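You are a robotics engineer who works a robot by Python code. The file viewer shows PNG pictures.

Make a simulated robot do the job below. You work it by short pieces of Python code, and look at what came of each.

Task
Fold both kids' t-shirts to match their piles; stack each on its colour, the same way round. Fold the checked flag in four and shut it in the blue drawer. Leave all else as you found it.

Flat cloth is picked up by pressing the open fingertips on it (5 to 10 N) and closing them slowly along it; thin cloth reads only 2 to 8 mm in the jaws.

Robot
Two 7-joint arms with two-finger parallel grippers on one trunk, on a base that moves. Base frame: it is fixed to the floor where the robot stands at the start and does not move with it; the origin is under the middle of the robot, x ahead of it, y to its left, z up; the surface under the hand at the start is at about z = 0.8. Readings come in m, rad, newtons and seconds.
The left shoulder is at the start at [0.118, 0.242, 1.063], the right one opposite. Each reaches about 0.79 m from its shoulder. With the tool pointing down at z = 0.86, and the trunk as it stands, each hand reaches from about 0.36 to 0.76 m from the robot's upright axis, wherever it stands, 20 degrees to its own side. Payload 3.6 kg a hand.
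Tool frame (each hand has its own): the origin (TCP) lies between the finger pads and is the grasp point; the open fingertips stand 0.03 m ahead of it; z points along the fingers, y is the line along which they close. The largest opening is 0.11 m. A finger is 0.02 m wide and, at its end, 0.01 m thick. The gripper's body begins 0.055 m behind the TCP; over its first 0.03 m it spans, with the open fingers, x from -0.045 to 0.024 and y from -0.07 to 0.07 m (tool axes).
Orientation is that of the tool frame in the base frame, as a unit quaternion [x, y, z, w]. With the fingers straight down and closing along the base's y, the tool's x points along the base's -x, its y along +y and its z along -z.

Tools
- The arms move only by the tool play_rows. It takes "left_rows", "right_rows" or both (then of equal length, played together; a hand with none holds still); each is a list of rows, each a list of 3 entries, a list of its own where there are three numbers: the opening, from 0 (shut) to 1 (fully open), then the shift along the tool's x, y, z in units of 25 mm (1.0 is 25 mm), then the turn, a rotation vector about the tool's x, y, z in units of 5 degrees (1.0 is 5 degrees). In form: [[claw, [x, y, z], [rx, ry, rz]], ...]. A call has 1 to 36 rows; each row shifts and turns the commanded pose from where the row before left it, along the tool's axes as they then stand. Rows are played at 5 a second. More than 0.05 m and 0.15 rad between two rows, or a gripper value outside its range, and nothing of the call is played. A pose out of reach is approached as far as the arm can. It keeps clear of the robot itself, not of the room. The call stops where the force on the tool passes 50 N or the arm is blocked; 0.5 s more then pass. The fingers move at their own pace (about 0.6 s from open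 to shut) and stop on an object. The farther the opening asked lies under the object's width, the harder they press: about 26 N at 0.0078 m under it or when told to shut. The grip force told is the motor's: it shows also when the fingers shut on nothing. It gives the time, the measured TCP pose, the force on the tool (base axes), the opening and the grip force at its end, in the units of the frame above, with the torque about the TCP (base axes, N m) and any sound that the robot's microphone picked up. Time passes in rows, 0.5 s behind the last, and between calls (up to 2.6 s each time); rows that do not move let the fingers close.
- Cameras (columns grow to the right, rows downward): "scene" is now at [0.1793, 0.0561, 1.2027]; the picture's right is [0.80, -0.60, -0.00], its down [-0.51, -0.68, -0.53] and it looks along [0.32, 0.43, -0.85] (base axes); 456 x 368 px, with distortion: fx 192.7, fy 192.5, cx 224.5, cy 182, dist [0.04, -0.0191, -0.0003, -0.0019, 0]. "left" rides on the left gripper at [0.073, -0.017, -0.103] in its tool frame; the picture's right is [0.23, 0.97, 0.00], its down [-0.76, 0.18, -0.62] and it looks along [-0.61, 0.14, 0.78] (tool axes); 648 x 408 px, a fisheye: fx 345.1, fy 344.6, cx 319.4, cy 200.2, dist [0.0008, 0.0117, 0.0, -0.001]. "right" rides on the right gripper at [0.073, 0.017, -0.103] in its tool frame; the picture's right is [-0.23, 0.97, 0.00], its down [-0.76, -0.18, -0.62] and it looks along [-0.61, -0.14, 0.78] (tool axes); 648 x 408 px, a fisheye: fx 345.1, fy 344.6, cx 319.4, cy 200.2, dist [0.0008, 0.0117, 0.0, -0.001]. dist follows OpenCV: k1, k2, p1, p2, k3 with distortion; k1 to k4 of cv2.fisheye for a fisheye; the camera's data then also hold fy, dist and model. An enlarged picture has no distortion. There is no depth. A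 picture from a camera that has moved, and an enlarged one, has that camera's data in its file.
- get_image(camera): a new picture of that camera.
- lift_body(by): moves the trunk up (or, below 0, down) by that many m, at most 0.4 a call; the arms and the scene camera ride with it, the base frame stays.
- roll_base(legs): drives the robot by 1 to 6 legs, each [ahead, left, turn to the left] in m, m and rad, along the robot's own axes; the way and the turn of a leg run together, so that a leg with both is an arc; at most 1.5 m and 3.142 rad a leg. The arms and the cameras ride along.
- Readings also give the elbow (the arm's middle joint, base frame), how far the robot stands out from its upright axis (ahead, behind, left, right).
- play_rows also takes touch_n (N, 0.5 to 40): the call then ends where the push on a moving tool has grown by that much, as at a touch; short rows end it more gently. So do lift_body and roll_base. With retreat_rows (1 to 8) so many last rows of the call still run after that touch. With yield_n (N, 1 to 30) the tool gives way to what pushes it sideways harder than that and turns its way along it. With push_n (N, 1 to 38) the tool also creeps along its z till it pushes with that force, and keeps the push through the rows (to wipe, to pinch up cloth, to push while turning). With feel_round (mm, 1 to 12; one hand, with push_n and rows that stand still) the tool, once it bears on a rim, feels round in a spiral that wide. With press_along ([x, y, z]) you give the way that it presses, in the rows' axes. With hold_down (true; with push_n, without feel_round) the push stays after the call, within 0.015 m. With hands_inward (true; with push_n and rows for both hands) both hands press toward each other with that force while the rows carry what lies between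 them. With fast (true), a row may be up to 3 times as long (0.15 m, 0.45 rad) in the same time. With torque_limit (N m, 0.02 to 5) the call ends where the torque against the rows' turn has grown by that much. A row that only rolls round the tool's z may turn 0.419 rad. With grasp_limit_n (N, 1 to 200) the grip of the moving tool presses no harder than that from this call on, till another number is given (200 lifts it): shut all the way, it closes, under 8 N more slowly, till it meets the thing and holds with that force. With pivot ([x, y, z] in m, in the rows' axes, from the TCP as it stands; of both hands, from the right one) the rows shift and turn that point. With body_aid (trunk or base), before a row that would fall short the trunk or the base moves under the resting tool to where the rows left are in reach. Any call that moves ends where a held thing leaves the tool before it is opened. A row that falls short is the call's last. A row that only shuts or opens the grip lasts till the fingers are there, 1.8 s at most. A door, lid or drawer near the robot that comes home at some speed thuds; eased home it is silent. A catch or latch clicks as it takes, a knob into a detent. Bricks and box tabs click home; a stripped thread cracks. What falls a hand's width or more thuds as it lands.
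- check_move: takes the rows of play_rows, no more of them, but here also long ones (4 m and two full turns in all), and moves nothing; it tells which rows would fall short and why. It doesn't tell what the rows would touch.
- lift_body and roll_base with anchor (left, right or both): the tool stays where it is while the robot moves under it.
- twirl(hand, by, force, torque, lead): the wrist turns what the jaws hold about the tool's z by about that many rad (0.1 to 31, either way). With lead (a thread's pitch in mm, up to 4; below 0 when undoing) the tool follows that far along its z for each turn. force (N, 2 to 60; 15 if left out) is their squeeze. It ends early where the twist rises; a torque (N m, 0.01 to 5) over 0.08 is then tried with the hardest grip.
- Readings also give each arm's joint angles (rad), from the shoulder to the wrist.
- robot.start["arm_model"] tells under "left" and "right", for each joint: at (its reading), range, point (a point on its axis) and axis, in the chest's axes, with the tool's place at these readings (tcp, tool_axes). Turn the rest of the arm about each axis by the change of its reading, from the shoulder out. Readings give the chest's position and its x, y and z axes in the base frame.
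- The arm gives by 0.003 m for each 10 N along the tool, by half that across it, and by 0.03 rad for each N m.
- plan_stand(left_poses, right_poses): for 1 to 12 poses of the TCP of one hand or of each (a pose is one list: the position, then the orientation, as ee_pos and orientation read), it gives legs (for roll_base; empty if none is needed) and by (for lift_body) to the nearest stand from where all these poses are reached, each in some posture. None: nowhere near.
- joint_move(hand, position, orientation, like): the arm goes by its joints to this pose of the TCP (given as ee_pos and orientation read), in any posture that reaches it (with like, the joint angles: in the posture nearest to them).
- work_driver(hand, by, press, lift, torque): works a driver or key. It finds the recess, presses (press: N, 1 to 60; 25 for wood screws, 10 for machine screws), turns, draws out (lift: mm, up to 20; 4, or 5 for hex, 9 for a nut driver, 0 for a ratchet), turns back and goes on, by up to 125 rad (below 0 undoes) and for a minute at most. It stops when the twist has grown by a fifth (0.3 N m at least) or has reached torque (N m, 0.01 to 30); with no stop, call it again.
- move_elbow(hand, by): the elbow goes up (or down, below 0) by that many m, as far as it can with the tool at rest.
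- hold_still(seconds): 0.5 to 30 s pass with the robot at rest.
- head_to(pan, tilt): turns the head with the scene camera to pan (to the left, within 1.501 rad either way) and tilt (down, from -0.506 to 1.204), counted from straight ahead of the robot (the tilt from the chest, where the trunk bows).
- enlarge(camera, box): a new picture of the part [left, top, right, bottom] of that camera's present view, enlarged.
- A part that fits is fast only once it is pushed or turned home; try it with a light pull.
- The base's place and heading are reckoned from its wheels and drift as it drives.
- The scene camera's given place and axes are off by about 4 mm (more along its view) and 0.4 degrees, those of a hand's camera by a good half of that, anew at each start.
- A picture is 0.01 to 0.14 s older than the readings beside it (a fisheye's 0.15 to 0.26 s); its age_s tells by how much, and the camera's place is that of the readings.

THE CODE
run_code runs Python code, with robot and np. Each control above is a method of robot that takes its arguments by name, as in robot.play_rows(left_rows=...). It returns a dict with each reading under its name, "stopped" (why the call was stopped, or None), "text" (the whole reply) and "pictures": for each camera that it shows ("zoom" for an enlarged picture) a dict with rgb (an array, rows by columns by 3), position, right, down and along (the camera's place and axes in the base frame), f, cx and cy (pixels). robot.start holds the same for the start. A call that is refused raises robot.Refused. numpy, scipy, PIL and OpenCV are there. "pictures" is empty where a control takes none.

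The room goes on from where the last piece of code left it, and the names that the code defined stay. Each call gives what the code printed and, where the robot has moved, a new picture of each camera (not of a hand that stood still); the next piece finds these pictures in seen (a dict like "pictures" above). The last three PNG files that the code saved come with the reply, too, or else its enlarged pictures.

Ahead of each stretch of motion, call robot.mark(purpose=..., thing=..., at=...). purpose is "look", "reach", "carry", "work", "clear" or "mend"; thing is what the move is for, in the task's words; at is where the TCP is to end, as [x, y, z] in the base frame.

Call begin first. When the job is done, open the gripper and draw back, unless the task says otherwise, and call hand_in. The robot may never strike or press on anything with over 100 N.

Request:
begin()

```text
The code runs in /workdir/runs/start0.
clock: 0.0
left_ee_pos: [0.3484, 0.451, 0.8945]
left_orientation: [-0.003, 1.0, 0.003, 0.002]
left_wrist_force: [0.0, 0.0, 0.0]
left_torque: [0.0, 0.0, 0.0]
left_gripper_width: 0.1101
left_finger_force: 0.0
left_joint angles: [2.492, -0.197, 2.032, 2.257, 0.902, 1.127, 1.045]
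left_elbow: [0.374, 0.2061, 1.2401]
right_ee_pos: [0.4046, 0.0686, 0.8838]
right_orientation: [0.002, 1.0, -0.001, -0.004]
right_wrist_force: [0.0, 0.0, 0.0]
right_torque: [0.0, 0.0, 0.0]
right_gripper_width: 0.1101
right_finger_force: 0.1
right_joint angles: [1.909, 0.023, -1.592, 1.778, -2.098, 1.864, -1.977]
right_elbow: [0.43, -0.2199, 1.0819]
trunk travel left (down, up): [-0.182, 0.581]
robot x, y, heading: [-0.0008, 0.0019, 0.002]
stands out: [0.5, 0.27, 0.52, 0.3]
chest position: [0.099, 0.0002, 1.0683]
chest axes: [[0.9618, -0.0001, -0.2738], [0.0, 1.0, -0.0001], [0.2738, 0.0001, 0.9618]]
head pan, tilt: [0.929, 1.007]
at 0 s; pictures: scene, right, left
```

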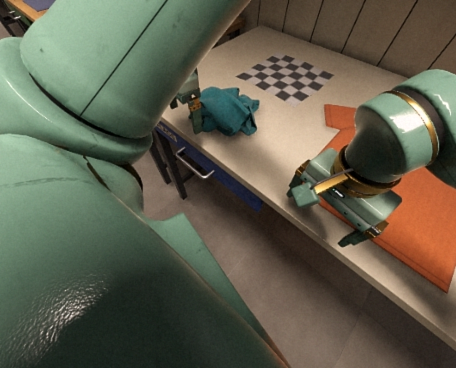

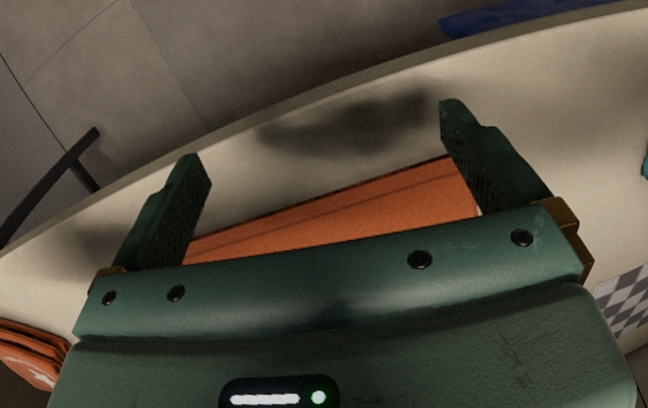

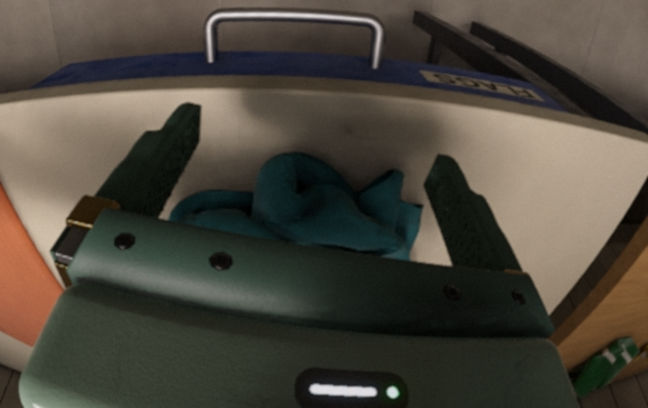

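```python
import json
s=robot.start
for k,v in s.items():
    if k not in ('pictures','text'): print(k, v)
for k,v in s['pictures'].items():
    print(k, {a:(b if a!='rgb' else b.shape) for a,b in v.items()})
r=robot.enlarge(camera='scene', box=[150,20,380,205])
print(r['text'])
print({a:(b if a!='rgb' else b.shape) for a,b in r['pictures']['zoom'].items()})
```

```text
stopped None
clock 0.0
left_ee_pos [0.3484, 0.451, 0.8945]
left_orientation [-0.003, 1.0, 0.003, 0.002]
left_wrist_force [0.0, 0.0, 0.0]
left_torque [0.0, 0.0, 0.0]
left_gripper_width 0.1101
left_finger_force 0.0
left_joint angles [2.492, -0.197, 2.032, 2.257, 0.902, 1.127, 1.045]
left_elbow [0.374, 0.2061, 1.2401]
right_ee_pos [0.4046, 0.0686, 0.8838]
right_orientation [0.002, 1.0, -0.001, -0.004]
right_wrist_force [0.0, 0.0, 0.0]
right_torque [0.0, 0.0, 0.0]
right_gripper_width 0.1101
right_finger_force 0.1
right_joint angles [1.909, 0.023, -1.592, 1.778, -2.098, 1.864, -1.977]
right_elbow [0.43, -0.2199, 1.0819]
trunk travel left (down, up) [-0.182, 0.581]
robot x, y, heading [-0.0008, 0.0019, 0.002]
stands out [0.5, 0.27, 0.52, 0.3]
chest position [0.099, 0.0002, 1.0683]
chest axes [[0.9618, -0.0001, -0.2738], [0.0, 1.0, -0.0001], [0.2738, 0.0001, 0.9618]]
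head pan, tilt [0.929, 1.007]
arm_model {'left': {'at': [2.49163, -0.19705, 2.03139, 2.25723, 0.90303, 1.12696, 1.04493], 'range': [[-1.15192, 2.96706], [-0.40143, 2.56563], [-2.56563, 2.56563], [0.03491, 2.51327], [-2.86234, 2.86234], [-2.86234, 2.86234], [-3.00197, 3.00197]], 'point': [[0.0192, 0.1735, 0.0001], [0.0192, 0.2416, 0.0002], [0.0747, 0.2232, 0.0733], [0.2177, 0.2061, 0.2401], [0.2377, 0.292, 0.2005], [0.2338, 0.4494, 0.084], [0.249, 0.4498, 0.0312]], 'axis': [[0.0, -1.0, -0.0001], [-0.7965, -0.0001, 0.6047], [-0.593, 0.1958, -0.781], [-0.6609, 0.4358, 0.611], [0.0201, -0.8036, 0.5948], [-0.8544, -0.4439, 0.27], [-0.2777, -0.0079, 0.9606]], 'slides': [False, False, False, False, False, False, False], 'tcp': [0.2865, 0.4509, -0.0985], 'tool_axes': [[-0.9606, -0.0071, -0.2777], [-0.009, 0.9999, 0.0056], [0.2777, 0.0079, -0.9606]]}, 'right': {'at': [1.90939, 0.02286, -1.59244, 1.77849, -2.09858, 1.86436, -1.97676], 'range': [[-1.15192, 2.96706], [-0.40143, 2.56563], [-2.56563, 2.56563], [0.03491, 2.51327], [-2.86234, 2.86234], [-2.86234, 2.86234], [-3.00197, 3.00197]], 'point': [[0.0193, -0.1738, 0.0001], [0.0193, -0.2419, 0.0001], [0.1075, -0.244, 0.0312], [0.3142, -0.2199, 0.1035], [0.326, -0.1239, 0.1055], [0.2934, 0.0685, 0.0896], [0.308, 0.0685, 0.0366]], 'axis': [[0.0, -1.0, -0.0001], [0.3327, 0.0001, -0.943], [0.9428, -0.0229, 0.3326], [-0.3322, 0.0214, 0.943], [-0.1663, 0.9828, -0.0809], [-0.6328, 0.3448, -0.6933], [0.2655, -0.0007, -0.9641]], 'slides': [False, False, False, False, False, False, False], 'tcp': [0.3439, 0.0684, -0.0936], 'tool_axes': [[-0.9641, 0.0041, -0.2655], [0.0041, 1.0, 0.0004], [0.2655, -0.0007, -0.9641]]}}
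scene {'position': array([0.1793, 0.0561, 1.2027]), 'right': array([ 8.009e-01, -5.988e-01, -4.000e-04]), 'down': array([-0.5068, -0.6774, -0.5333]), 'along': array([ 0.319 ,  0.4273, -0.846 ]), 'f': 192.7, 'cx': 224.5, 'cy': 182.0, 'fy': 192.5, 'dist': array([ 0.04  , -0.0191, -0.0003, -0.0019,  0.    ]), 'model': 'radial', 'age_s': 0.119, 'rgb': (368, 456, 3)}
right {'position': array([0.3323, 0.0862, 0.9869]), 'right': array([ 0.2315,  0.9728, -0.0031]), 'down': array([ 0.7663, -0.1804,  0.6167]), 'along': array([ 0.5993, -0.1451, -0.7872]), 'f': 345.1, 'cx': 319.4, 'cy': 200.2, 'fy': 344.6, 'dist': array([ 0.0008,  0.0117,  0.    , -0.001 ]), 'model': 'fisheye', 'age_s': 0.206, 'rgb': (408, 648, 3)}
left {'position': array([0.2745, 0.4323, 0.9972]), 'right': array([-0.2337,  0.9723,  0.0064]), 'down': array([0.7581, 0.1781, 0.6274]), 'along': array([ 0.6089,  0.1515, -0.7788]), 'f': 345.1, 'cx': 319.4, 'cy': 200.2, 'fy': 344.6, 'dist': array([ 0.0008,  0.0117,  0.    , -0.001 ]), 'model': 'fisheye', 'age_s': 0.232, 'rgb': (408, 648, 3)}
2.01 times; it has an f, cx and cy of its own
{'position': array([0.1793, 0.0561, 1.2027]), 'right': array([ 8.009e-01, -5.988e-01, -4.000e-04]), 'down': array([-0.5068, -0.6774, -0.5333]), 'along': array([ 0.319 ,  0.4273, -0.846 ]), 'f': 386.4, 'cx': 148.0, 'cy': 323.0, 'age_s': 0.119, 'rgb': (373, 456, 3)}
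at 0 s; pictures: 002_zoom.png
```

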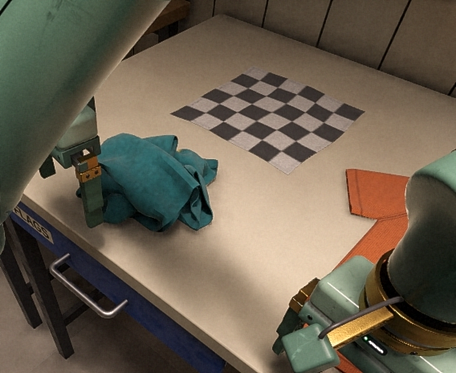

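```python
import cv2
from PIL import Image
def save(p,name,scale=1):
    im=Image.fromarray(p['rgb'] if isinstance(p,dict) else p)
    if scale!=1: im=im.resize((int(im.width*scale),int(im.height*scale)),Image.LANCZOS)
    im.save(name)
P={}
P['s0']=robot.start['pictures']['scene']
robot.mark(purpose='look',thing='table, shirts and piles',at=[0.4046,0.0686,0.8838])
r=robot.head_to(pan=-0.45,tilt=0.75)
print(r['text'])
P['s1']=robot.get_image(camera='scene')['pictures']['scene']
save(P['s1'],'a.png',2)
```

```text
clock: 1.9
left_ee_pos: [0.3484, 0.451, 0.8945]
left_orientation: [-0.003, 1.0, 0.003, 0.002]
left_wrist_force: [0.0, 0.0, 0.0]
left_torque: [0.01, 0.0, 0.0]
left_gripper_width: 0.1101
left_finger_force: 0.2
left_joint angles: [2.492, -0.197, 2.032, 2.257, 0.902, 1.127, 1.045]
left_elbow: [0.374, 0.2061, 1.2401]
right_ee_pos: [0.4046, 0.0686, 0.8838]
right_orientation: [0.002, 1.0, -0.001, -0.004]
right_wrist_force: [0.0, -0.1, 0.1]
right_torque: [0.01, 0.01, 0.0]
right_gripper_width: 0.1101
right_finger_force: 0.0
right_joint angles: [1.909, 0.023, -1.592, 1.778, -2.098, 1.864, -1.977]
right_elbow: [0.43, -0.2199, 1.0819]
trunk travel left (down, up): [-0.182, 0.581]
robot x, y, heading: [-0.0008, 0.0019, 0.002]
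stands out: [0.5, 0.27, 0.52, 0.3]
chest position: [0.0991, 0.0002, 1.0683]
chest axes: [[0.9618, -0.0001, -0.2738], [0.0, 1.0, -0.0001], [0.2738, 0.0001, 0.9618]]
head pan, tilt: [-0.45, 0.749]
at 2 s; pictures: scene, a.png
```

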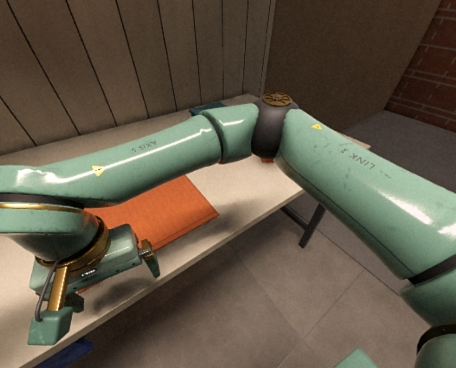

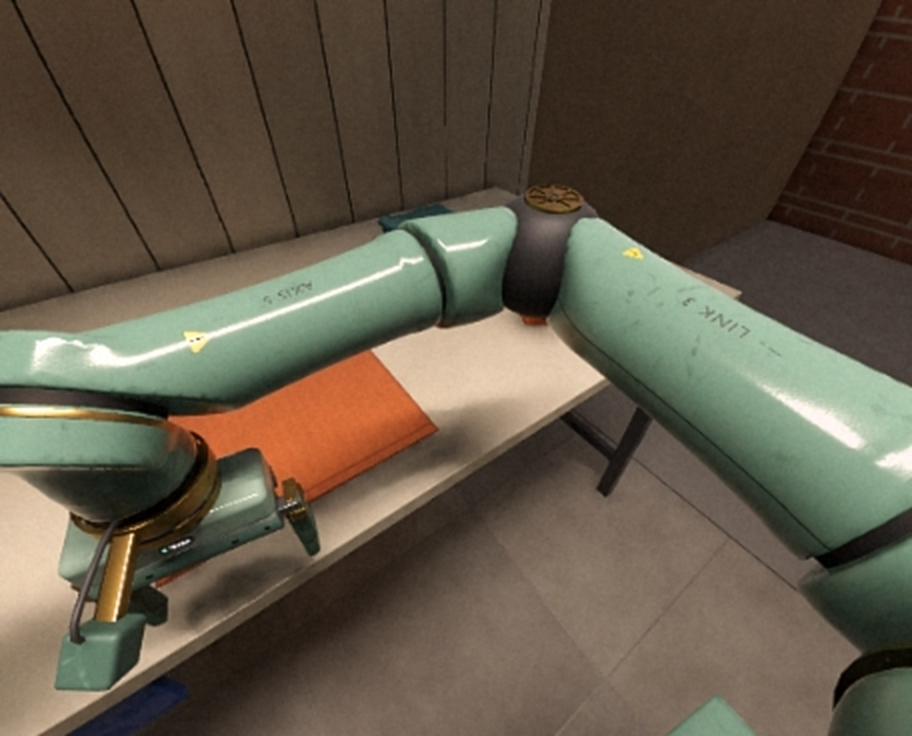

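```python
from scipy.spatial.transform import Rotation as Rot
def camR(p): return np.stack([p['right'],p['down'],p['along']],1).astype(float)
def proj(p,X):
    X=np.asarray(X,float); sh=X.shape[:-1]; X=X.reshape(-1,3)
    c=(X-np.array(p['position']))@camR(p)
    f=p['f']; fy=p.get('fy',f); m=p.get('model'); d=p.get('dist')
    if m=='fisheye':
        r=np.hypot(c[:,0],c[:,1])+1e-12; th=np.arctan2(r,c[:,2])
        td=th*(1+d[0]*th**2+d[1]*th**4+d[2]*th**6+d[3]*th**8)
        x=c[:,0]/r*td; y=c[:,1]/r*td; bad=th>1.5
    else:
        z=np.maximum(c[:,2],1e-6); x=c[:,0]/z; y=c[:,1]/z; bad=(c[:,2]<=0.01)
        if d is not None:
            r2=x*x+y*y; bad|=r2>2.7
            k=1+d[0]*r2+d[1]*r2**2+d[4]*r2**3
            x,y=x*k+2*d[2]*x*y+d[3]*(r2+2*x*x), y*k+d[2]*(r2+2*y*y)+2*d[3]*x*y
    uv=np.stack([x*f+p['cx'],y*fy+p['cy']],1); uv[bad]=-1e4
    return uv.reshape(sh+(2,))
def ray(p,uv):
    f=p['f']; fy=p.get('fy',f); m=p.get('model'); d=p.get('dist')
    x=(uv[0]-p['cx'])/f; y=(uv[1]-p['cy'])/fy
    if m=='fisheye':
        td=np.hypot(x,y)+1e-12; th=td
        for _ in range(20): th=td/(1+d[0]*th**2+d[1]*th**4+d[2]*th**6+d[3]*th**8)
        c=np.array([x/td*np.sin(th),y/td*np.sin(th),np.cos(th)])
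    else:
        if d is not None:
            x0,y0=x,y
            for _ in range(30):
                r2=x*x+y*y; k=1+d[0]*r2+d[1]*r2**2+d[4]*r2**3
                x,y=(x0-2*d[2]*x*y-d[3]*(r2+2*x*x))/k,(y0-d[2]*(r2+2*y*y)-2*d[3]*x*y)/k
        c=np.array([x,y,1.])
    v=camR(p)@c; return v/np.linalg.norm(v)
def hit(p,uv,z=0.8):
    v=ray(p,uv); o=np.array(p['position']); return o+v*(z-o[2])/v[2]
def tri(*obs):
    A=np.zeros((3,3)); b=np.zeros(3)
    for p,uv in obs:
        v=ray(p,uv); M=np.eye(3)-np.outer(v,v); A+=M; b+=M@np.array(p['position'])
    X=np.linalg.solve(A,b)
    return X,[np.round(proj(p,X)-np.array(uv),1) for p,uv in obs]
def ortho(p,x0,x1,y0,y1,z=0.8,res=0.001,grid=0.05,gain=1.0):
    # up = +x, left = +y
    xs=np.arange(x1,x0,-res); ys=np.arange(y1,y0,-res)
    X,Y=np.meshgrid(xs,ys,indexing='ij')
    uv=proj(p,np.stack([X,Y,np.full_like(X,z)],-1)).astype(np.float32)
    im=cv2.remap(p['rgb'],uv[...,0],uv[...,1],cv2.INTER_CUBIC)
    if gain!=1: im=np.clip(im.astype(float)*gain,0,255).astype(np.uint8)
    if grid:
        ov=im.copy()
        for x in np.arange(np.ceil(x0/grid-1e-6)*grid,x1+1e-6,grid):
            r=int(round((x1-x)/res)); cv2.line(ov,(0,r),(im.shape[1],r),(255,255,0),1)
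        for y in np.arange(np.ceil(y0/grid-1e-6)*grid,y1+1e-6,grid):
            c=int(round((y1-y)/res)); cv2.line(ov,(c,0),(c,im.shape[0]),(255,255,0),1)
        im=cv2.addWeighted(im,0.75,ov,0.25,0)
        for x in np.arange(np.ceil(x0/grid-1e-6)*grid,x1+1e-6,grid):
            r=int(round((x1-x)/res)); cv2.putText(im,'%.2f'%x,(2,r-2),cv2.FONT_HERSHEY_SIMPLEX,0.38,(255,255,255),1,cv2.LINE_AA)
        for y in np.arange(np.ceil(y0/grid-1e-6)*grid,y1+1e-6,grid):
            c=int(round((y1-y)/res)); cv2.putText(im,'%.2f'%y,(c+2,12),cv2.FONT_HERSHEY_SIMPLEX,0.33,(255,255,255),1,cv2.LINE_AA)
    return im
save(ortho(P['s0'],0.2,1.1,-0.3,1.0,res=0.0015,grid=0.1),'a.png')
save(ortho(P['s1'],0.2,1.1,-1.0,0.3,res=0.0015,grid=0.1),'b.png')
save(ortho(robot.start['pictures']['right'],0.2,1.1,-0.8,0.6,res=0.0015,grid=0.1),'c.png')
```

```text
at 2 s; pictures: a.png, b.png, c.png
```

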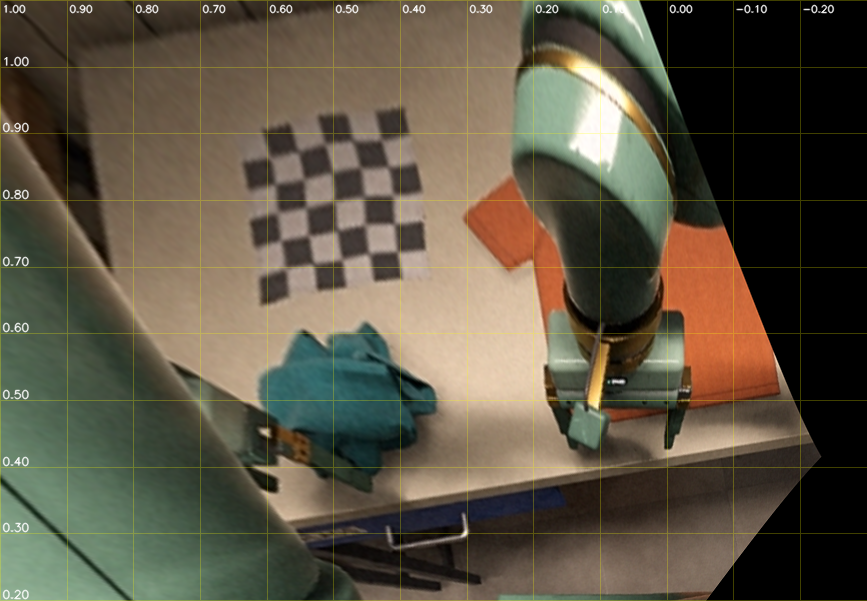

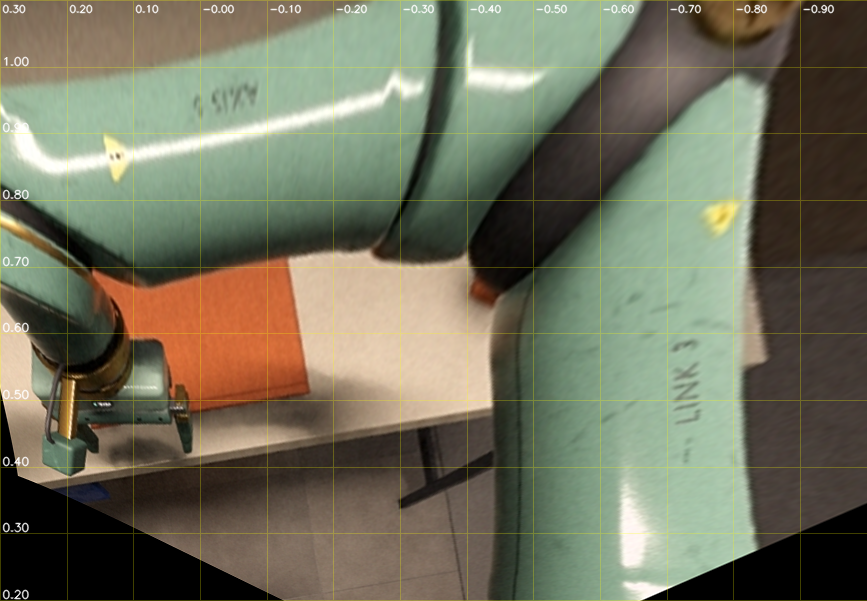

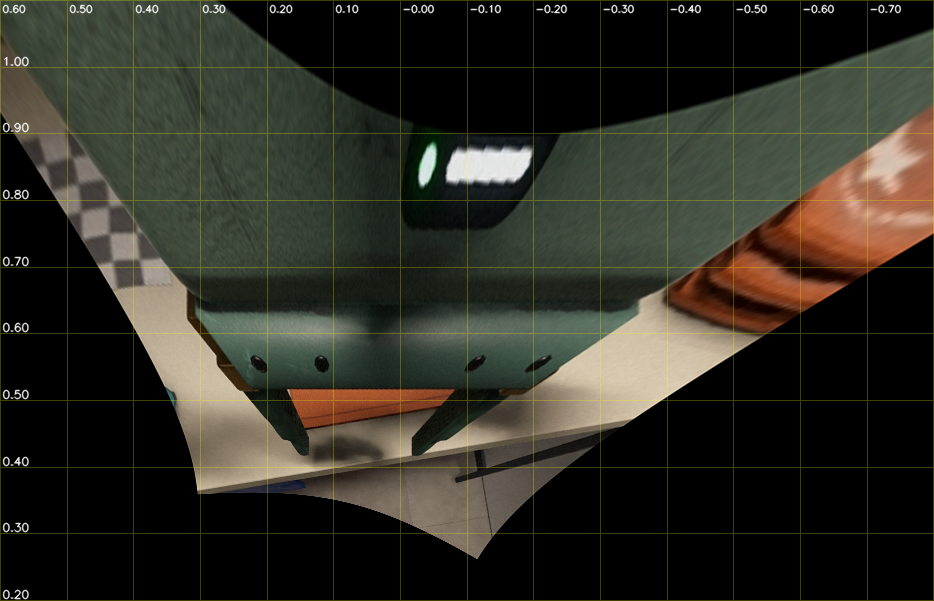

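```python
robot.mark(purpose='look',thing='table, shirts and piles',at=[0.4046,0.0686,0.8838])
r=robot.lift_body(by=0.25,anchor='both')
print(r['text'])
P['s2']=robot.get_image(camera='scene')['pictures']['scene']
save(P['s2'],'a.png',2)
save(ortho(P['s2'],0.2,1.3,-1.0,0.4,res=0.0015,grid=0.1),'b.png')
```

```text
clock: 6.3
left_ee_pos: [0.3486, 0.4508, 0.8942]
left_orientation: [-0.001, 1.0, 0.004, 0.001]
left_wrist_force: [0.3, 0.0, -0.1]
left_torque: [0.01, 0.03, 0.0]
left_gripper_width: 0.1101
left_finger_force: 0.1
left_joint angles: [1.649, -0.01, 2.419, 1.714, 1.482, 0.841, 1.169]
left_elbow: [0.353, 0.2581, 1.302]
right_ee_pos: [0.4048, 0.0688, 0.8834]
right_orientation: [0.001, 1.0, -0.002, -0.005]
right_wrist_force: [0.1, 0.1, -0.4]
right_torque: [-0.01, 0.01, 0.0]
right_gripper_width: 0.1101
right_finger_force: 0.0
right_joint angles: [1.237, -0.106, -1.883, 1.129, -2.217, 1.398, -2.192]
right_elbow: [0.3212, -0.1811, 1.1909]
trunk travel left (down, up): [-0.432, 0.331]
robot x, y, heading: [-0.0008, 0.0019, 0.002]
stands out: [0.47, 0.27, 0.52, 0.3]
chest position: [0.021, 0.0001, 1.3173]
chest axes: [[0.9984, 0.0, -0.0565], [0.0, 1.0, -0.0002], [0.0565, 0.0001, 0.9984]]
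head pan, tilt: [-0.45, 0.749]
at 6 s; pictures: scene, a.png, b.png
```

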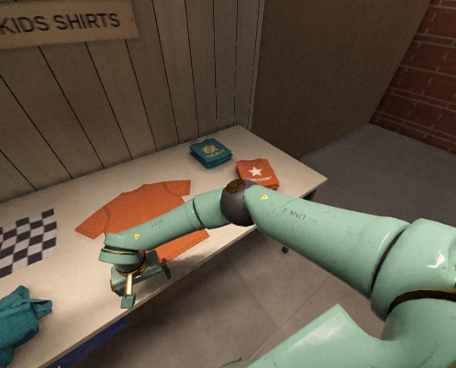

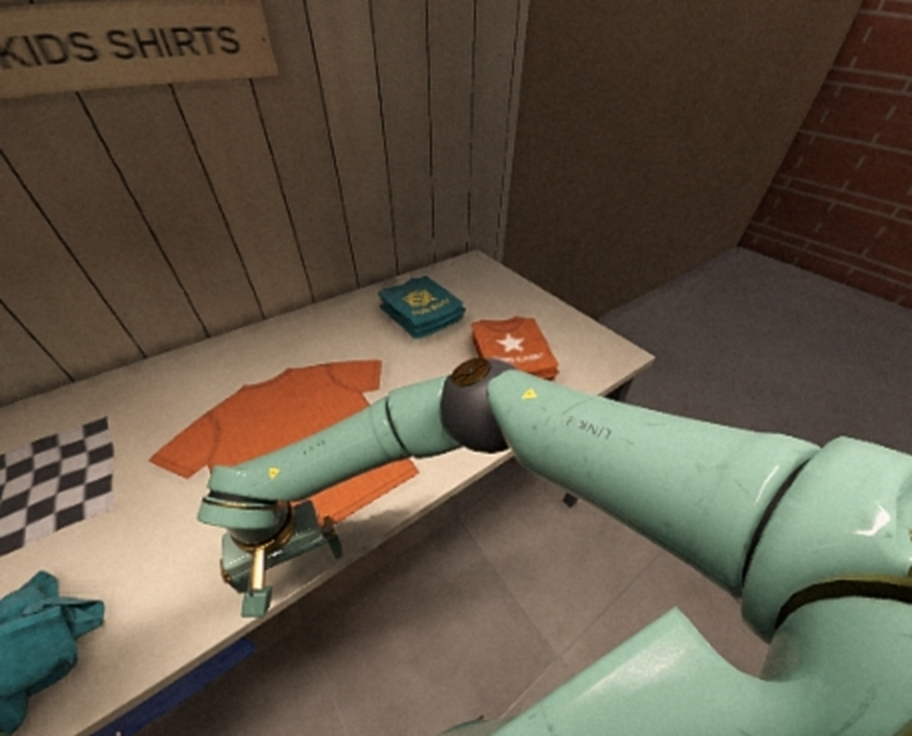

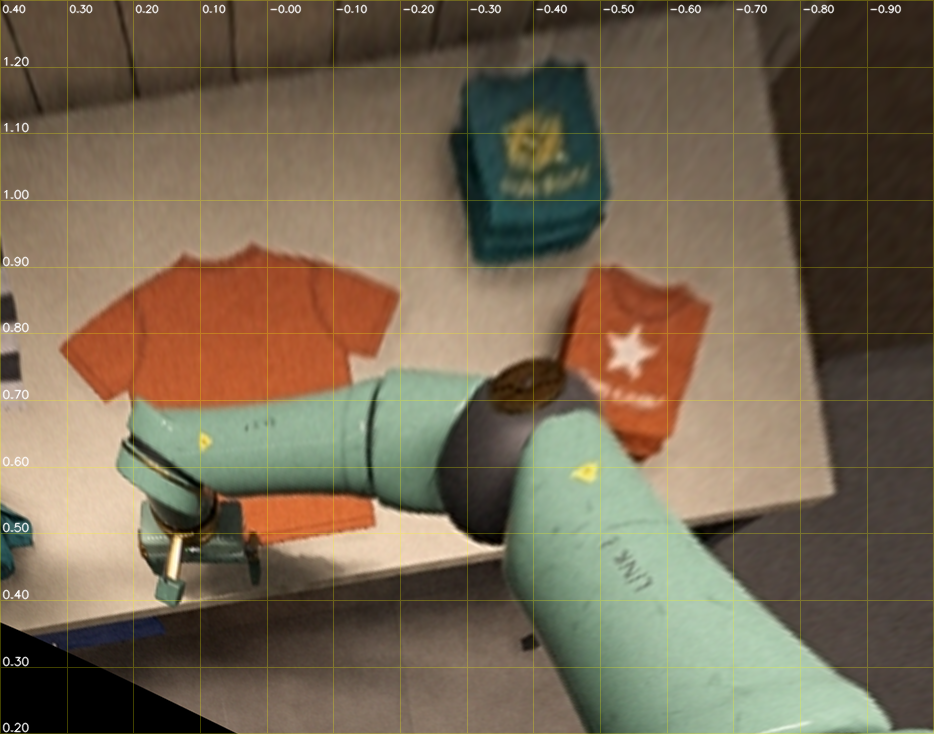

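```python
def zoom(cam,box):
    return robot.enlarge(camera=cam,box=[int(b) for b in box])['pictures']['zoom']
P['z_teal']=zoom('scene',[172,122,252,182])
P['z_or']=zoom('scene',[220,143,300,203])
P['z_sh']=zoom('scene',[65,165,225,285])
save(P['z_teal'],'a.png',2);save(P['z_or'],'b.png',2);save(P['z_sh'],'c.png',2)
```

```text
at 6 s; pictures: a.png, b.png, c.png
```

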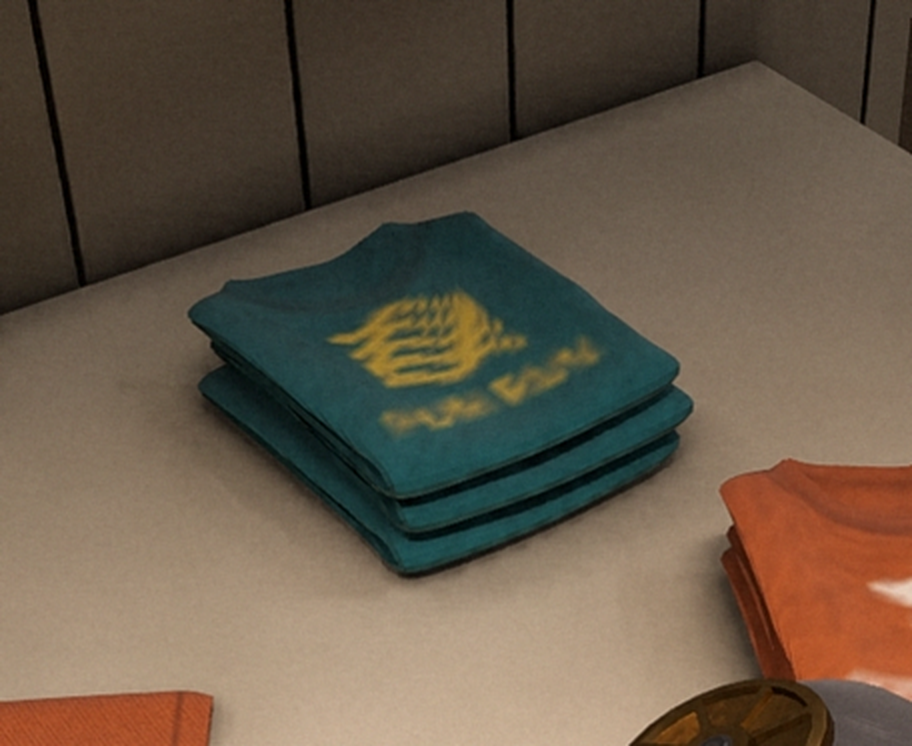

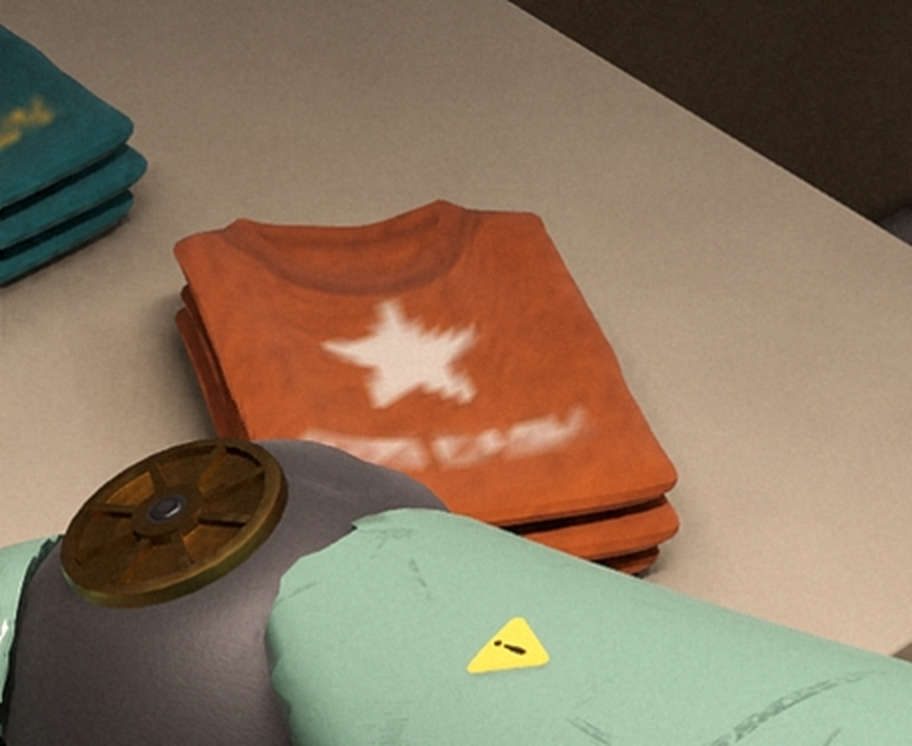

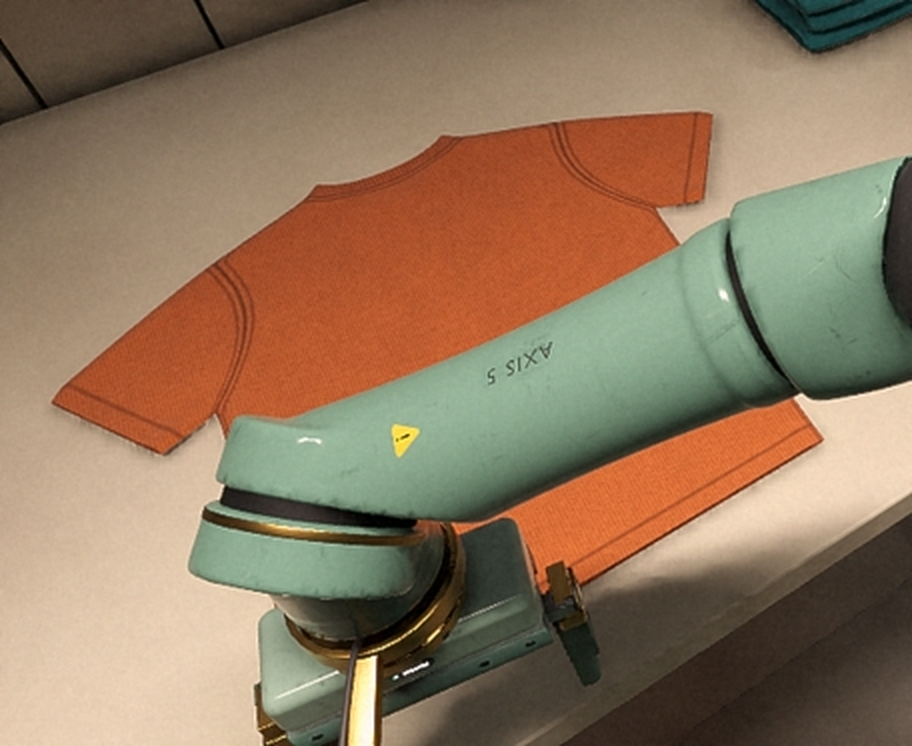

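```python
# hem right corner in s1 (2x picture) and in zoom
h2=lambda u,v:((u+0.5)/2-0.5,(v+0.5)/2-0.5)
print('hem R',tri((P['s1'],h2(439,431)),(P['z_sh'],h2(823,439))))
print('table corner',tri((P['s1'],h2(742,293)),(P['s2'],h2(655,357))))
for n,uv in dict(hemR=(823,439),slRt=(713,114),slRb=(704,204),pitR=(656,208),shR=(555,123),nR=(445,135),nL=(316,185),shL=(218,262),slLt=(52,403),slLb=(166,455),pitL=(215,413)).items():
    print(n,hit(P['z_sh'],h2(*uv),0.802).round(3))
for z in (0.85,0.86):
    print(z,'teal',[hit(P['z_teal'],h2(*uv),z).round(3)[:2] for uv in [(188,313),(470,212),(681,368),(392,497)]])
    print(z,'or',[hit(P['z_or'],h2(*uv),z).round(3)[:2] for uv in [(174,245),(538,214),(678,480)]])
print('teal bottom',[hit(P['z_teal'],h2(*uv),0.805).round(3)[:2] for uv in [(198,388),(680,447),(405,574)]])
print(hit(P['s2'],h2(655,357)),hit(P['s2'],h2(90,728)),hit(P['s2'],h2(476,251)),hit(P['s2'],h2(0,405)))

AM=robot.start['arm_model']
def rodr(a,t):
    K=np.array([[0,-a[2],a[1]],[a[2],0,-a[0]],[-a[1],a[0],0]]); return np.eye(3)+np.sin(t)*K+(1-np.cos(t))*K@K
def fk(hand,q):
    m=AM[hand]; R=np.eye(3); t=np.zeros(3); pts=[]; axs=[]
    for i in range(7):
        a=np.array(m['axis'][i]); a=a/np.linalg.norm(a); p=np.array(m['point'][i])
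        pts.append(R@p+t); axs.append(R@a)
        Ri=rodr(a,q[i]-m['at'][i]); t=R@(p-Ri@p)+t; R=R@Ri
    return R@np.array(m['tcp'])+t, R@np.array(m['tool_axes']).T, np.array(pts), np.array(axs)
def chest(r): return np.array(r['chest position']),np.array(r['chest axes']).T
for h in ('left','right'):
    c,C=chest(r0:=robot.start); p,R,pts,axs=fk(h,r0[h+'_joint angles'])
    print(h,c+C@p,r0[h+'_ee_pos'],Rot.from_matrix(C@R).as_quat().round(3))
    print(fk(h,np.zeros(7))[2].round(3),fk(h,np.zeros(7))[3].round(2),fk(h,np.zeros(7))[0].round(3),fk(h,np.zeros(7))[1].round(2))
```

```text
hem R (array([ 0.51348019, -0.1655216 ,  0.79310244]), [array([-0.1, -0.1]), array([0.3, 0.1])])
table corner (array([ 0.56207589, -0.85758598,  0.79382394]), [array([-0.2, -0.2]), array([0.1, 0.1])])
hemR [ 0.509 -0.164  0.802]
slRt [ 0.854 -0.201  0.802]
slRb [ 0.752 -0.159  0.802]
pitR [ 0.765 -0.123  0.802]
shR [ 0.903 -0.072  0.802]
nR [0.93  0.018 0.802]
nL [0.914 0.125 0.802]
shL [0.858 0.201 0.802]
slLt [0.769 0.309 0.802]
slLb [0.689 0.238 0.802]
pitL [0.711 0.207 0.802]
0.85 teal [array([ 1.087, -0.272]), array([ 1.117, -0.444]), array([ 0.931, -0.479]), array([ 0.895, -0.309])]
0.85 or [array([ 0.837, -0.451]), array([ 0.783, -0.62 ]), array([ 0.603, -0.564])]
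0.86 teal [array([ 1.072, -0.268]), array([ 1.101, -0.438]), array([ 0.918, -0.472]), array([ 0.883, -0.304])]
0.86 or [array([ 0.825, -0.445]), array([ 0.772, -0.61 ]), array([ 0.595, -0.556])]
teal bottom [array([ 1.085, -0.271]), array([ 0.926, -0.477]), array([ 0.892, -0.311])]
[ 0.55891123 -0.85035867  0.8       ] [0.35430995 0.35199775 0.8       ] [ 1.28750954 -0.71615975  0.8       ] [1.08797573 0.62103614 0.8       ]
left [0.34762009 0.45090268 0.89504801] [0.3484, 0.451, 0.8945] [-0.003  1.     0.004  0.002]
[[ 0.019  0.174  0.   ]
 [ 0.019  0.242  0.   ]
 [ 0.019  0.242 -0.094]
 [ 0.049  0.242 -0.312]
 [ 0.02   0.242 -0.404]
 [ 0.02   0.242 -0.6  ]
 [ 0.02   0.242 -0.655]] [[ 0.   -1.   -0.  ]
 [ 1.   -0.    0.  ]
 [-0.   -0.    1.  ]
 [-0.   -1.   -0.  ]
 [-0.   -0.    1.  ]
 [-0.   -0.87  0.5 ]
 [-0.   -0.    1.  ]] [ 0.02   0.242 -0.79 ] [[-1.  0.  0.]
 [ 0.  1.  0.]
 [-0.  0. -1.]]
right [0.40416063 0.06865677 0.88414805] [0.4046, 0.0686, 0.8838] [ 0.002  1.    -0.    -0.005]
[[ 0.019 -0.174  0.   ]
 [ 0.019 -0.242  0.   ]
 [ 0.019 -0.242 -0.093]
 [ 0.049 -0.242 -0.312]
 [ 0.019 -0.242 -0.404]
 [ 0.02  -0.242 -0.6  ]
 [ 0.02  -0.242 -0.655]] [[ 0.   -1.   -0.  ]
 [-1.    0.   -0.  ]
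 [ 0.    0.   -1.  ]
 [-0.   -1.   -0.  ]
 [ 0.    0.   -1.  ]
 [ 0.   -0.87 -0.5 ]
 [ 0.    0.   -1.  ]] [ 0.02  -0.242 -0.79 ] [[-1.  0.  0.]
 [ 0.  1.  0.]
 [-0.  0. -1.]]
at 6 s; pictures: none, as the robot has not moved
```

```python
robot.mark(purpose='look',thing='table edge and floor in front of the base',at=[0.4048,0.0688,0.8834])
r=robot.head_to(pan=0.1,tilt=1.1)
P['s3']=robot.get_image(camera='scene')['pictures']['scene']
print(P['s3']['position'],P['s3']['along'])
save(P['s3'],'a.png',2)
save(ortho(P['s3'],-0.2,0.9,-0.9,0.9,z=0.0,res=0.002,grid=0.1,gain=1.5),'b.png')
```

```text
[0.1001 0.0065 1.4517] [ 0.4512  0.0445 -0.8913]
at 8 s; pictures: scene, a.png, b.png
```

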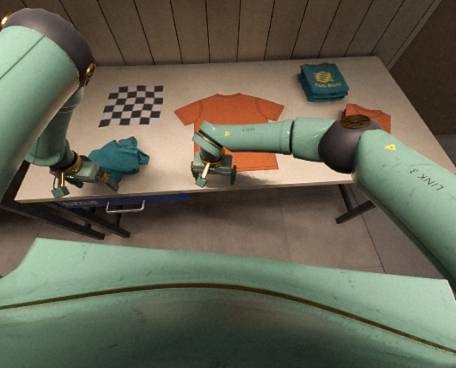

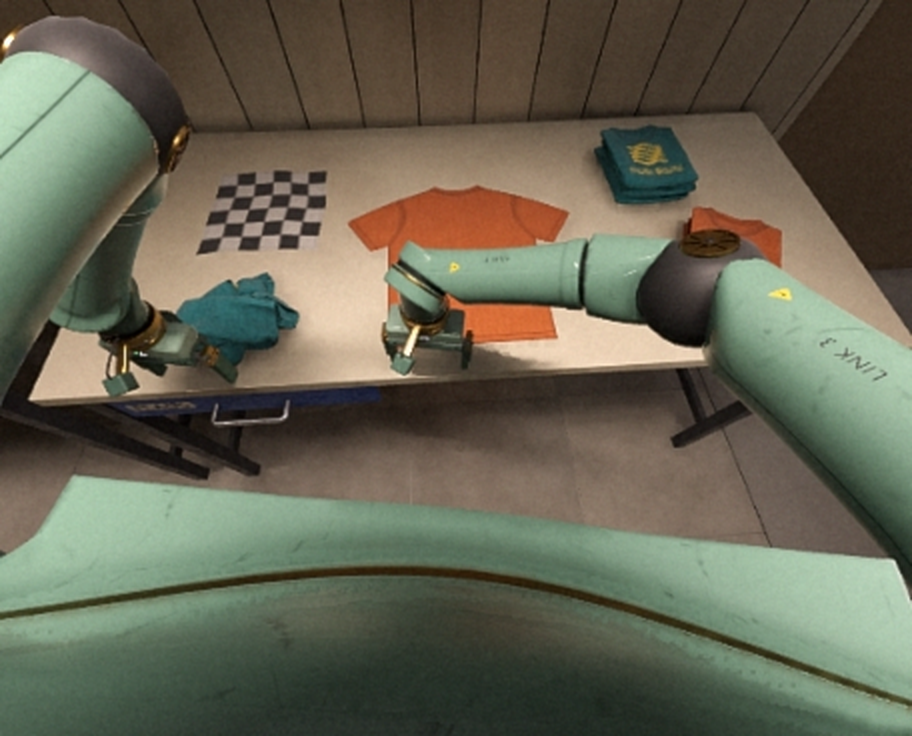

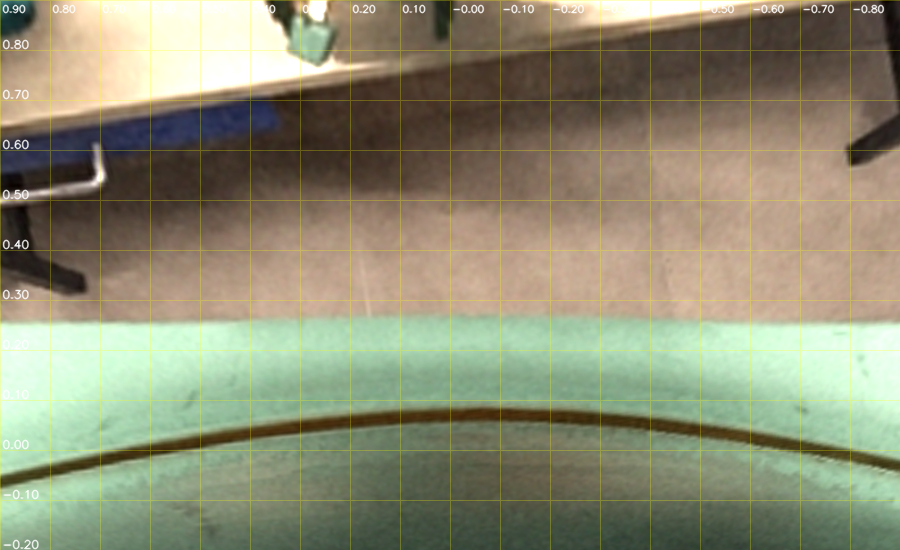

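```python
TH=np.radians(9.6)
RW=Rot.from_euler('z',TH).as_matrix()   # work frame (u,v,z) -> base
def W2B(p): return RW@np.array(p,float)
def B2W(p): return RW.T@np.array(p,float)
R0=np.diag([-1.,1,-1])
def Rt(yaw=0,pitch=0,roll=0):
    """tool orientation in work frame: yaw about vertical (deg), pitch>0: fingers lean toward the tool's 'front' (-x tool), roll>0: fingers lean toward tool +y"""
    return Rot.from_euler('z',yaw,degrees=True).as_matrix()@R0@Rot.from_euler('y',-pitch,degrees=True).as_matrix()@Rot.from_euler('x',-roll,degrees=True).as_matrix()
print(Rt(0,30)[:,2],Rt(0,0,30)[:,2])
LIM={h:np.array(AM[h]['range']) for h in AM}
def ik(hand,p,R,q0,it=80,qref=None):
    q=np.array(q0,float); lo,hi=LIM[hand][:,0]+0.02,LIM[hand][:,1]-0.02
    for k in range(it):
        pp,RR,pts,axs=fk(hand,q)
        e=np.r_[p-pp,0.3*Rot.from_matrix(R@RR.T).as_rotvec()]
        if np.linalg.norm(e)<2e-4: break
        J=np.r_[np.cross(axs,pp-pts).T,0.3*axs.T]
        free=np.ones(7,bool)
        for _ in range(3):
            Jf=J*free
            dq=Jf.T@np.linalg.solve(Jf@Jf.T+2e-4*np.eye(6),e)
            bad=((q<=lo+1e-6)&(dq<0))|((q>=hi-1e-6)&(dq>0))
            if not bad.any(): break
            free&=~bad
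        n=np.abs(dq).max()
        if n>0.3: dq*=0.3/n
        q=np.clip(q+dq,lo,hi)
    pp,RR,pts,axs=fk(hand,q)
    return q,np.linalg.norm(np.r_[p-pp,0.3*Rot.from_matrix(R@RR.T).as_rotvec()]),pts
def trunk(h):
    x=np.interp(h,[-0.18,0,0.25],[0.16,0.099,0.021]); a=np.interp(h,[-0.18,0,0.25],[26,15.9,3.24])
    return np.array([x,0,1.068+h]),Rot.from_euler('y',a,degrees=True).as_matrix()
rng=np.random.default_rng(0)
def ik_all(hand,p,R,h=0,n=25):
    c,C=trunk(h); out=[]
    for i in range(n):
        q0=rng.uniform(LIM[hand][:,0],LIM[hand][:,1])
        q,e,pts=ik(hand,C.T@(np.array(p)-c),C.T@R,q0)
        if e<1e-3: out.append((q,c+C@pts[3]))
    return out
np.set_printoptions(precision=3,suppress=True,linewidth=160)
for p,R in [((0.35,0.15,0.83),Rt()),((0.63,0.22,0.83),Rt()),((0.74,0.07,0.83),Rt(0,20))]:
    print(p)
    for q,el in sorted(ik_all('left',p,R),key=lambda a:a[1][2]): print('  ',q.round(2),el.round(2))
```

```text
[ 0.5        0.        -0.8660254] [ 0.         0.5       -0.8660254]
(0.35, 0.15, 0.83)
   [ 1.17  0.68 -1.06  2.47  2.35 -2.63  2.68] [0.33 0.42 0.91]
   [ 1.28  0.72 -1.18  2.47 -2.76  2.42 -2.44] [0.34 0.43 0.94]
   [ 1.61  0.78 -1.51  2.47 -2.43  2.   -2.12] [0.35 0.44 1.01]
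   [-1.13  2.41  1.22  2.47  1.92 -1.58  2.2 ] [0.37 0.43 1.09]
   [-0.89  2.51  0.97  2.47  1.87 -1.3   2.12] [0.37 0.41 1.15]
   [-0.83  2.55  0.9   2.47 -1.96  1.21 -1.72] [0.37 0.4  1.17]
   [ 2.61  0.31 -2.55  2.47  1.81 -0.72  1.95] [0.35 0.32 1.25]
(0.63, 0.22, 0.83)
   [ 1.21 -0.34  0.44  1.29  1.24  2.84  1.53] [0.37 0.15 0.91]
   [ 1.22 -0.36  0.46  1.29  0.57 -2.79  0.88] [0.37 0.14 0.91]
   [ 1.22 -0.36  0.47  1.29  0.56 -2.78  0.87] [0.37 0.14 0.91]
   [ 1.23 -0.37  0.49  1.29  1.25  2.76  1.57] [0.37 0.14 0.91]
   [ 1.26  0.32 -0.58  1.29  2.72  2.7   2.47] [0.38 0.33 0.92]
   [ 1.45  0.5  -1.01  1.29 -2.83  2.26  2.97] [0.39 0.37 0.97]
   [ 1.45  0.5  -1.02  1.29 -2.82  2.26  2.97] [0.39 0.37 0.97]
   [ 1.46  0.5  -1.03  1.29 -2.81  2.25  2.98] [0.39 0.37 0.97]
   [ 1.76  0.58 -1.57  1.29  2.09 -1.82  1.29] [0.39 0.39 1.04]
   [ 1.89  0.56 -1.79  1.29 -1.99  1.67 -2.93] [0.4  0.38 1.07]
   [ 2.08  0.5  -2.14  1.29  2.32 -1.43  1.08] [0.4  0.37 1.11]
   [ 2.18  0.42 -2.34  1.29  2.45 -1.29  0.98] [0.4  0.35 1.14]
(0.74, 0.07, 0.83)
   [ 1.42 -0.25 -0.2   0.67  0.54 -1.81  0.88] [0.4  0.16 0.96]
   [ 1.41 -0.32  0.01  0.67  0.33 -1.79  0.8 ] [0.4  0.14 0.96]
   [ 1.43 -0.22 -0.28  0.67  0.62 -1.8   0.91] [0.41 0.17 0.96]
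   [ 1.41 -0.33  0.04  0.67  2.33  1.79  2.82] [0.4  0.14 0.96]
   [ 1.43 -0.2  -0.33  0.67  0.66 -1.8   0.93] [0.41 0.17 0.97]
   [ 1.41 -0.34  0.08  0.67  0.26 -1.78  0.77] [0.4  0.14 0.97]
   [ 1.42 -0.38  0.19  0.67  2.19  1.77  2.77] [0.4  0.13 0.97]
   [ 1.63  0.   -1.19  0.67 -2.68  1.6  -2.98] [0.42 0.22 1.01]
   [ 1.72  0.02 -1.48  0.67  1.64 -1.48  1.12] [0.43 0.22 1.03]
   [ 1.9  -0.01 -2.03  0.67  2.08 -1.24  1.05] [0.43 0.21 1.07]
   [ 1.94 -0.04 -2.18  0.67  2.22 -1.18  1.01] [0.43 0.21 1.08]
   [ 2.01 -0.09 -2.43  0.67 -1.25  1.08 -2.79] [0.43 0.19 1.09]
at 8 s; pictures: none, as the robot has not moved
```

```python
from scipy.interpolate import PchipInterpolator
S={'r':r}
TIP=0.03
def upd(r):
    S['r']=r; return r
def pose(hand,r=None):
    "fingertip position and tool rotation in the work frame"
    r=r or S['r']; R=RW.T@Rot.from_quat(r[hand+'_orientation']).as_matrix()
    return B2W(r[hand+'_ee_pos'])+TIP*R[:,2],R
def claw(hand): return min(1.0,S['r'][hand+'_gripper_width']/0.11)
CL={'left':1.0,'right':1.0}
def tcpB(p,R): return [round(float(x),4) for x in W2B(np.array(p)-TIP*R[:,2])]
def quatB(R): return [float(x) for x in Rot.from_matrix(RW@R).as_quat()]
def show(r=None):
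    r=r or S['r']
    print('t',r['clock'],'stopped',r['stopped'],'base',r['robot x, y, heading'],'chest',r['chest position'])
    for h in ('left','right'):
        p,R=pose(h,r)
        print(' ',h,'tip',p.round(4),'z',R[:,2].round(2),'x',R[:,0].round(2),'w',r[h+'_gripper_width'],'gf',r[h+'_finger_force'],'F',r[h+'_wrist_force'],'q',np.round(r[h+'_joint angles'],2),'el',B2W(r[h+'_elbow']).round(2))
    extra=[l for l in r['text'].split('\n') if not any(l.startswith(k) for k in ('clock','left_','right_','trunk travel','robot x','stands out','chest ','head pan'))]
    if extra: print('  >>',extra)
def plan(paths,v=0.03,w=0.12,ease=3,start=None):
    """paths: {hand:[(tip pos,R,claw),...]} equal numbers of waypoints; returns {hand:[(p,R,c)...]} per row"""
    wp={}
    for h,l in paths.items():
        p,R=(start[h][:2] if start else pose(h)); c=start[h][2] if start else CL[h]
        w_=[(p,R,c)]
        for a in l:
            w_.append((np.array(a[0],float) if a[0] is not None else w_[-1][0], a[1] if len(a)>1 and a[1] is not None else w_[-1][1], a[2] if len(a)>2 and a[2] is not None else w_[-1][2]))
        wp[h]=w_
    n=len(next(iter(wp.values())))
    cost=np.zeros(n-1)
    for h,l in wp.items():
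        for i in range(n-1):
            a=np.linalg.norm(Rot.from_matrix(l[i][1].T@l[i+1][1]).as_rotvec())
            d=np.linalg.norm(l[i+1][0]-l[i][0])+0.3*TIP*a
            cost[i]=max(cost[i],d/v,a/w,0.5)
    s=np.r_[0,np.cumsum(cost)]; L=s[-1]
    e=min(ease,L); N=int(np.ceil(L+e)); 
    t=np.arange(1,N+1)-0.5
    sp=np.minimum(1,np.minimum(t,N-t)/max(e,1e-6)); ss=np.cumsum(sp); ss*=L/ss[-1]
    out={}
    for h,l in wp.items():
        pp=PchipInterpolator(s,np.array([a[0] for a in l]))(ss) if n>2 else np.array([l[0][0]+(l[1][0]-l[0][0])*x/L for x in ss])
        cc=np.interp(ss,s,[a[2] for a in l]); rows=[]
        for k,x in enumerate(ss):
            i=min(np.searchsorted(s,x,side='right')-1,n-2); f=(x-s[i])/cost[i]
            R=l[i][1]@Rot.from_rotvec(f*Rot.from_matrix(l[i][1].T@l[i+1][1]).as_rotvec()).as_matrix()
            rows.append((pp[k],R,float(cc[k])))
        out[h]=rows
    return out
def torows(h,seq,st=None):
    p,R=st if st is not None else pose(h); t=p-TIP*R[:,2]; rows=[]
    for p2,R2,c in seq:
        t2=p2-TIP*R2[:,2]
        d=R.T@(t2-t); a=Rot.from_matrix(R.T@R2).as_rotvec()
        rows.append([round(float(np.clip(c,0,1)),4),[round(float(x),4) for x in d/0.025],[round(float(x),4) for x in np.degrees(a)/5]])
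        t,R=t2,R2
    return rows
def play(pl,check=False,**kw):
    rows={h:torows(h,seq) for h,seq in pl.items()}
    N=len(next(iter(rows.values())))
    if check:
        k=int(np.ceil(N/36)); 
        rr={h+'_rows':torows(h,seq[k-1::k]+([seq[-1]] if N%k else [])) for h,seq in pl.items()}
        c=robot.check_move(**rr); print('check',N,'rows:',c['text']); return c
    nch=int(np.ceil(N/36)); ch=int(np.ceil(N/nch))
    for i in range(0,N,ch):
        r=upd(robot.play_rows(**{h+'_rows':x[i:i+ch] for h,x in rows.items()},**kw))
        for h in rows: CL[h]=rows[h][i:i+ch][-1][0]
        if r['stopped']: break
    return r
def go(left=None,right=None,v=0.03,w=0.12,ease=3,check=False,**kw):
    paths={h:l for h,l in (('left',left),('right',right)) if l}
    return play(plan(paths,v,w,ease),check=check,**kw)
def mark(purpose,thing,p,R=None):
    robot.mark(purpose=purpose,thing=thing,at=tcpB(p,Rt() if R is None else R))
def wortho(p,u0,u1,v0,v1,z=0.8,res=0.001,grid=0.05,gain=1.0):
    q=dict(p)
    for k in ('position','right','down','along'): q[k]=B2W(p[k])
    return ortho(q,u0,u1,v0,v1,z,res,grid,gain)
def whit(p,uv,z=0.8): return B2W(hit(p,uv,z))
def wproj(p,X): return proj(p,np.asarray(X,float)@RW.T)
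def snap(cam='scene'): return robot.get_image(camera=cam)['pictures'][cam]

qA=np.array([1.6,0.6,-1.5,1.8,1.9,-1.8,0.2])
def tr(hand,p,R,stand=(0.14,-0.08),h=0,q0=qA):
    c,C=trunk(h); t=np.array(p)-TIP*R[:,2]-np.array([*stand,0])
    q,e,pts=ik(hand,C.T@(t-c),C.T@R,q0)
    print(hand,np.round(p,3),'err %.3f'%e,q.round(2),'elbow',(c+C@pts[3]+[*stand,0]).round(2),'wrist',(c+C@pts[5]+[*stand,0]).round(2))
    return q
for h_ in (0,):
    tr('left',(0.79,0.14,0.8),Rt(-90),h=h_); tr('left',(0.79,-0.125,0.82),Rt(-90,-40),h=h_)
    tr('right',(0.505,0.072,0.8),Rt(90),h=h_); tr('right',(0.505,-0.056,0.82),Rt(90,40),h=h_)
    tr('left',(0.505,-0.015,0.8),Rt(-90),h=h_); tr('left',(0.89,-0.015,0.83),Rt(-90,0,20),h=h_)
save(wortho(P['s3'],0.35,1.2,-0.95,0.72,res=0.0016,grid=0.1),'a.png')
```

```text
left [0.79 0.14 0.8 ] err 0.000 [ 1.68  0.51 -1.41  1.16  2.03 -1.93 -0.31] elbow [0.54 0.29 1.02] wrist [0.79 0.14 1.02]
left [ 0.79  -0.125  0.82 ] err 0.084 [ 1.69 -0.38 -1.51  0.52  1.94 -2.53  0.27] elbow [0.53 0.02 1.02] wrist [ 0.73 -0.19  1.  ]
right [0.505 0.072 0.8  ] err 0.000 [ 1.75 -0.26 -1.63  1.56  2.07 -1.87  0.85] elbow [ 0.55 -0.21  1.03] wrist [0.5  0.07 1.02]
right [ 0.505 -0.056  0.82 ] err 0.000 [ 1.31  0.62 -1.32  2.35  1.53 -1.31  0.43] elbow [ 0.49 -0.48  0.93] wrist [ 0.5  -0.2   0.99]
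left [ 0.505 -0.015  0.8  ] err 0.000 [ 1.75  0.45 -1.64  2.27  2.03 -1.87  0.85] elbow [0.55 0.27 1.03] wrist [ 0.51 -0.02  1.02]
left [ 0.89  -0.015  0.83 ] err 0.000 [ 1.72  0.01 -1.34  0.68  1.58 -1.6  -0.43] elbow [0.57 0.14 1.03] wrist [ 0.81 -0.01  1.04]
at 8 s; pictures: a.png
```

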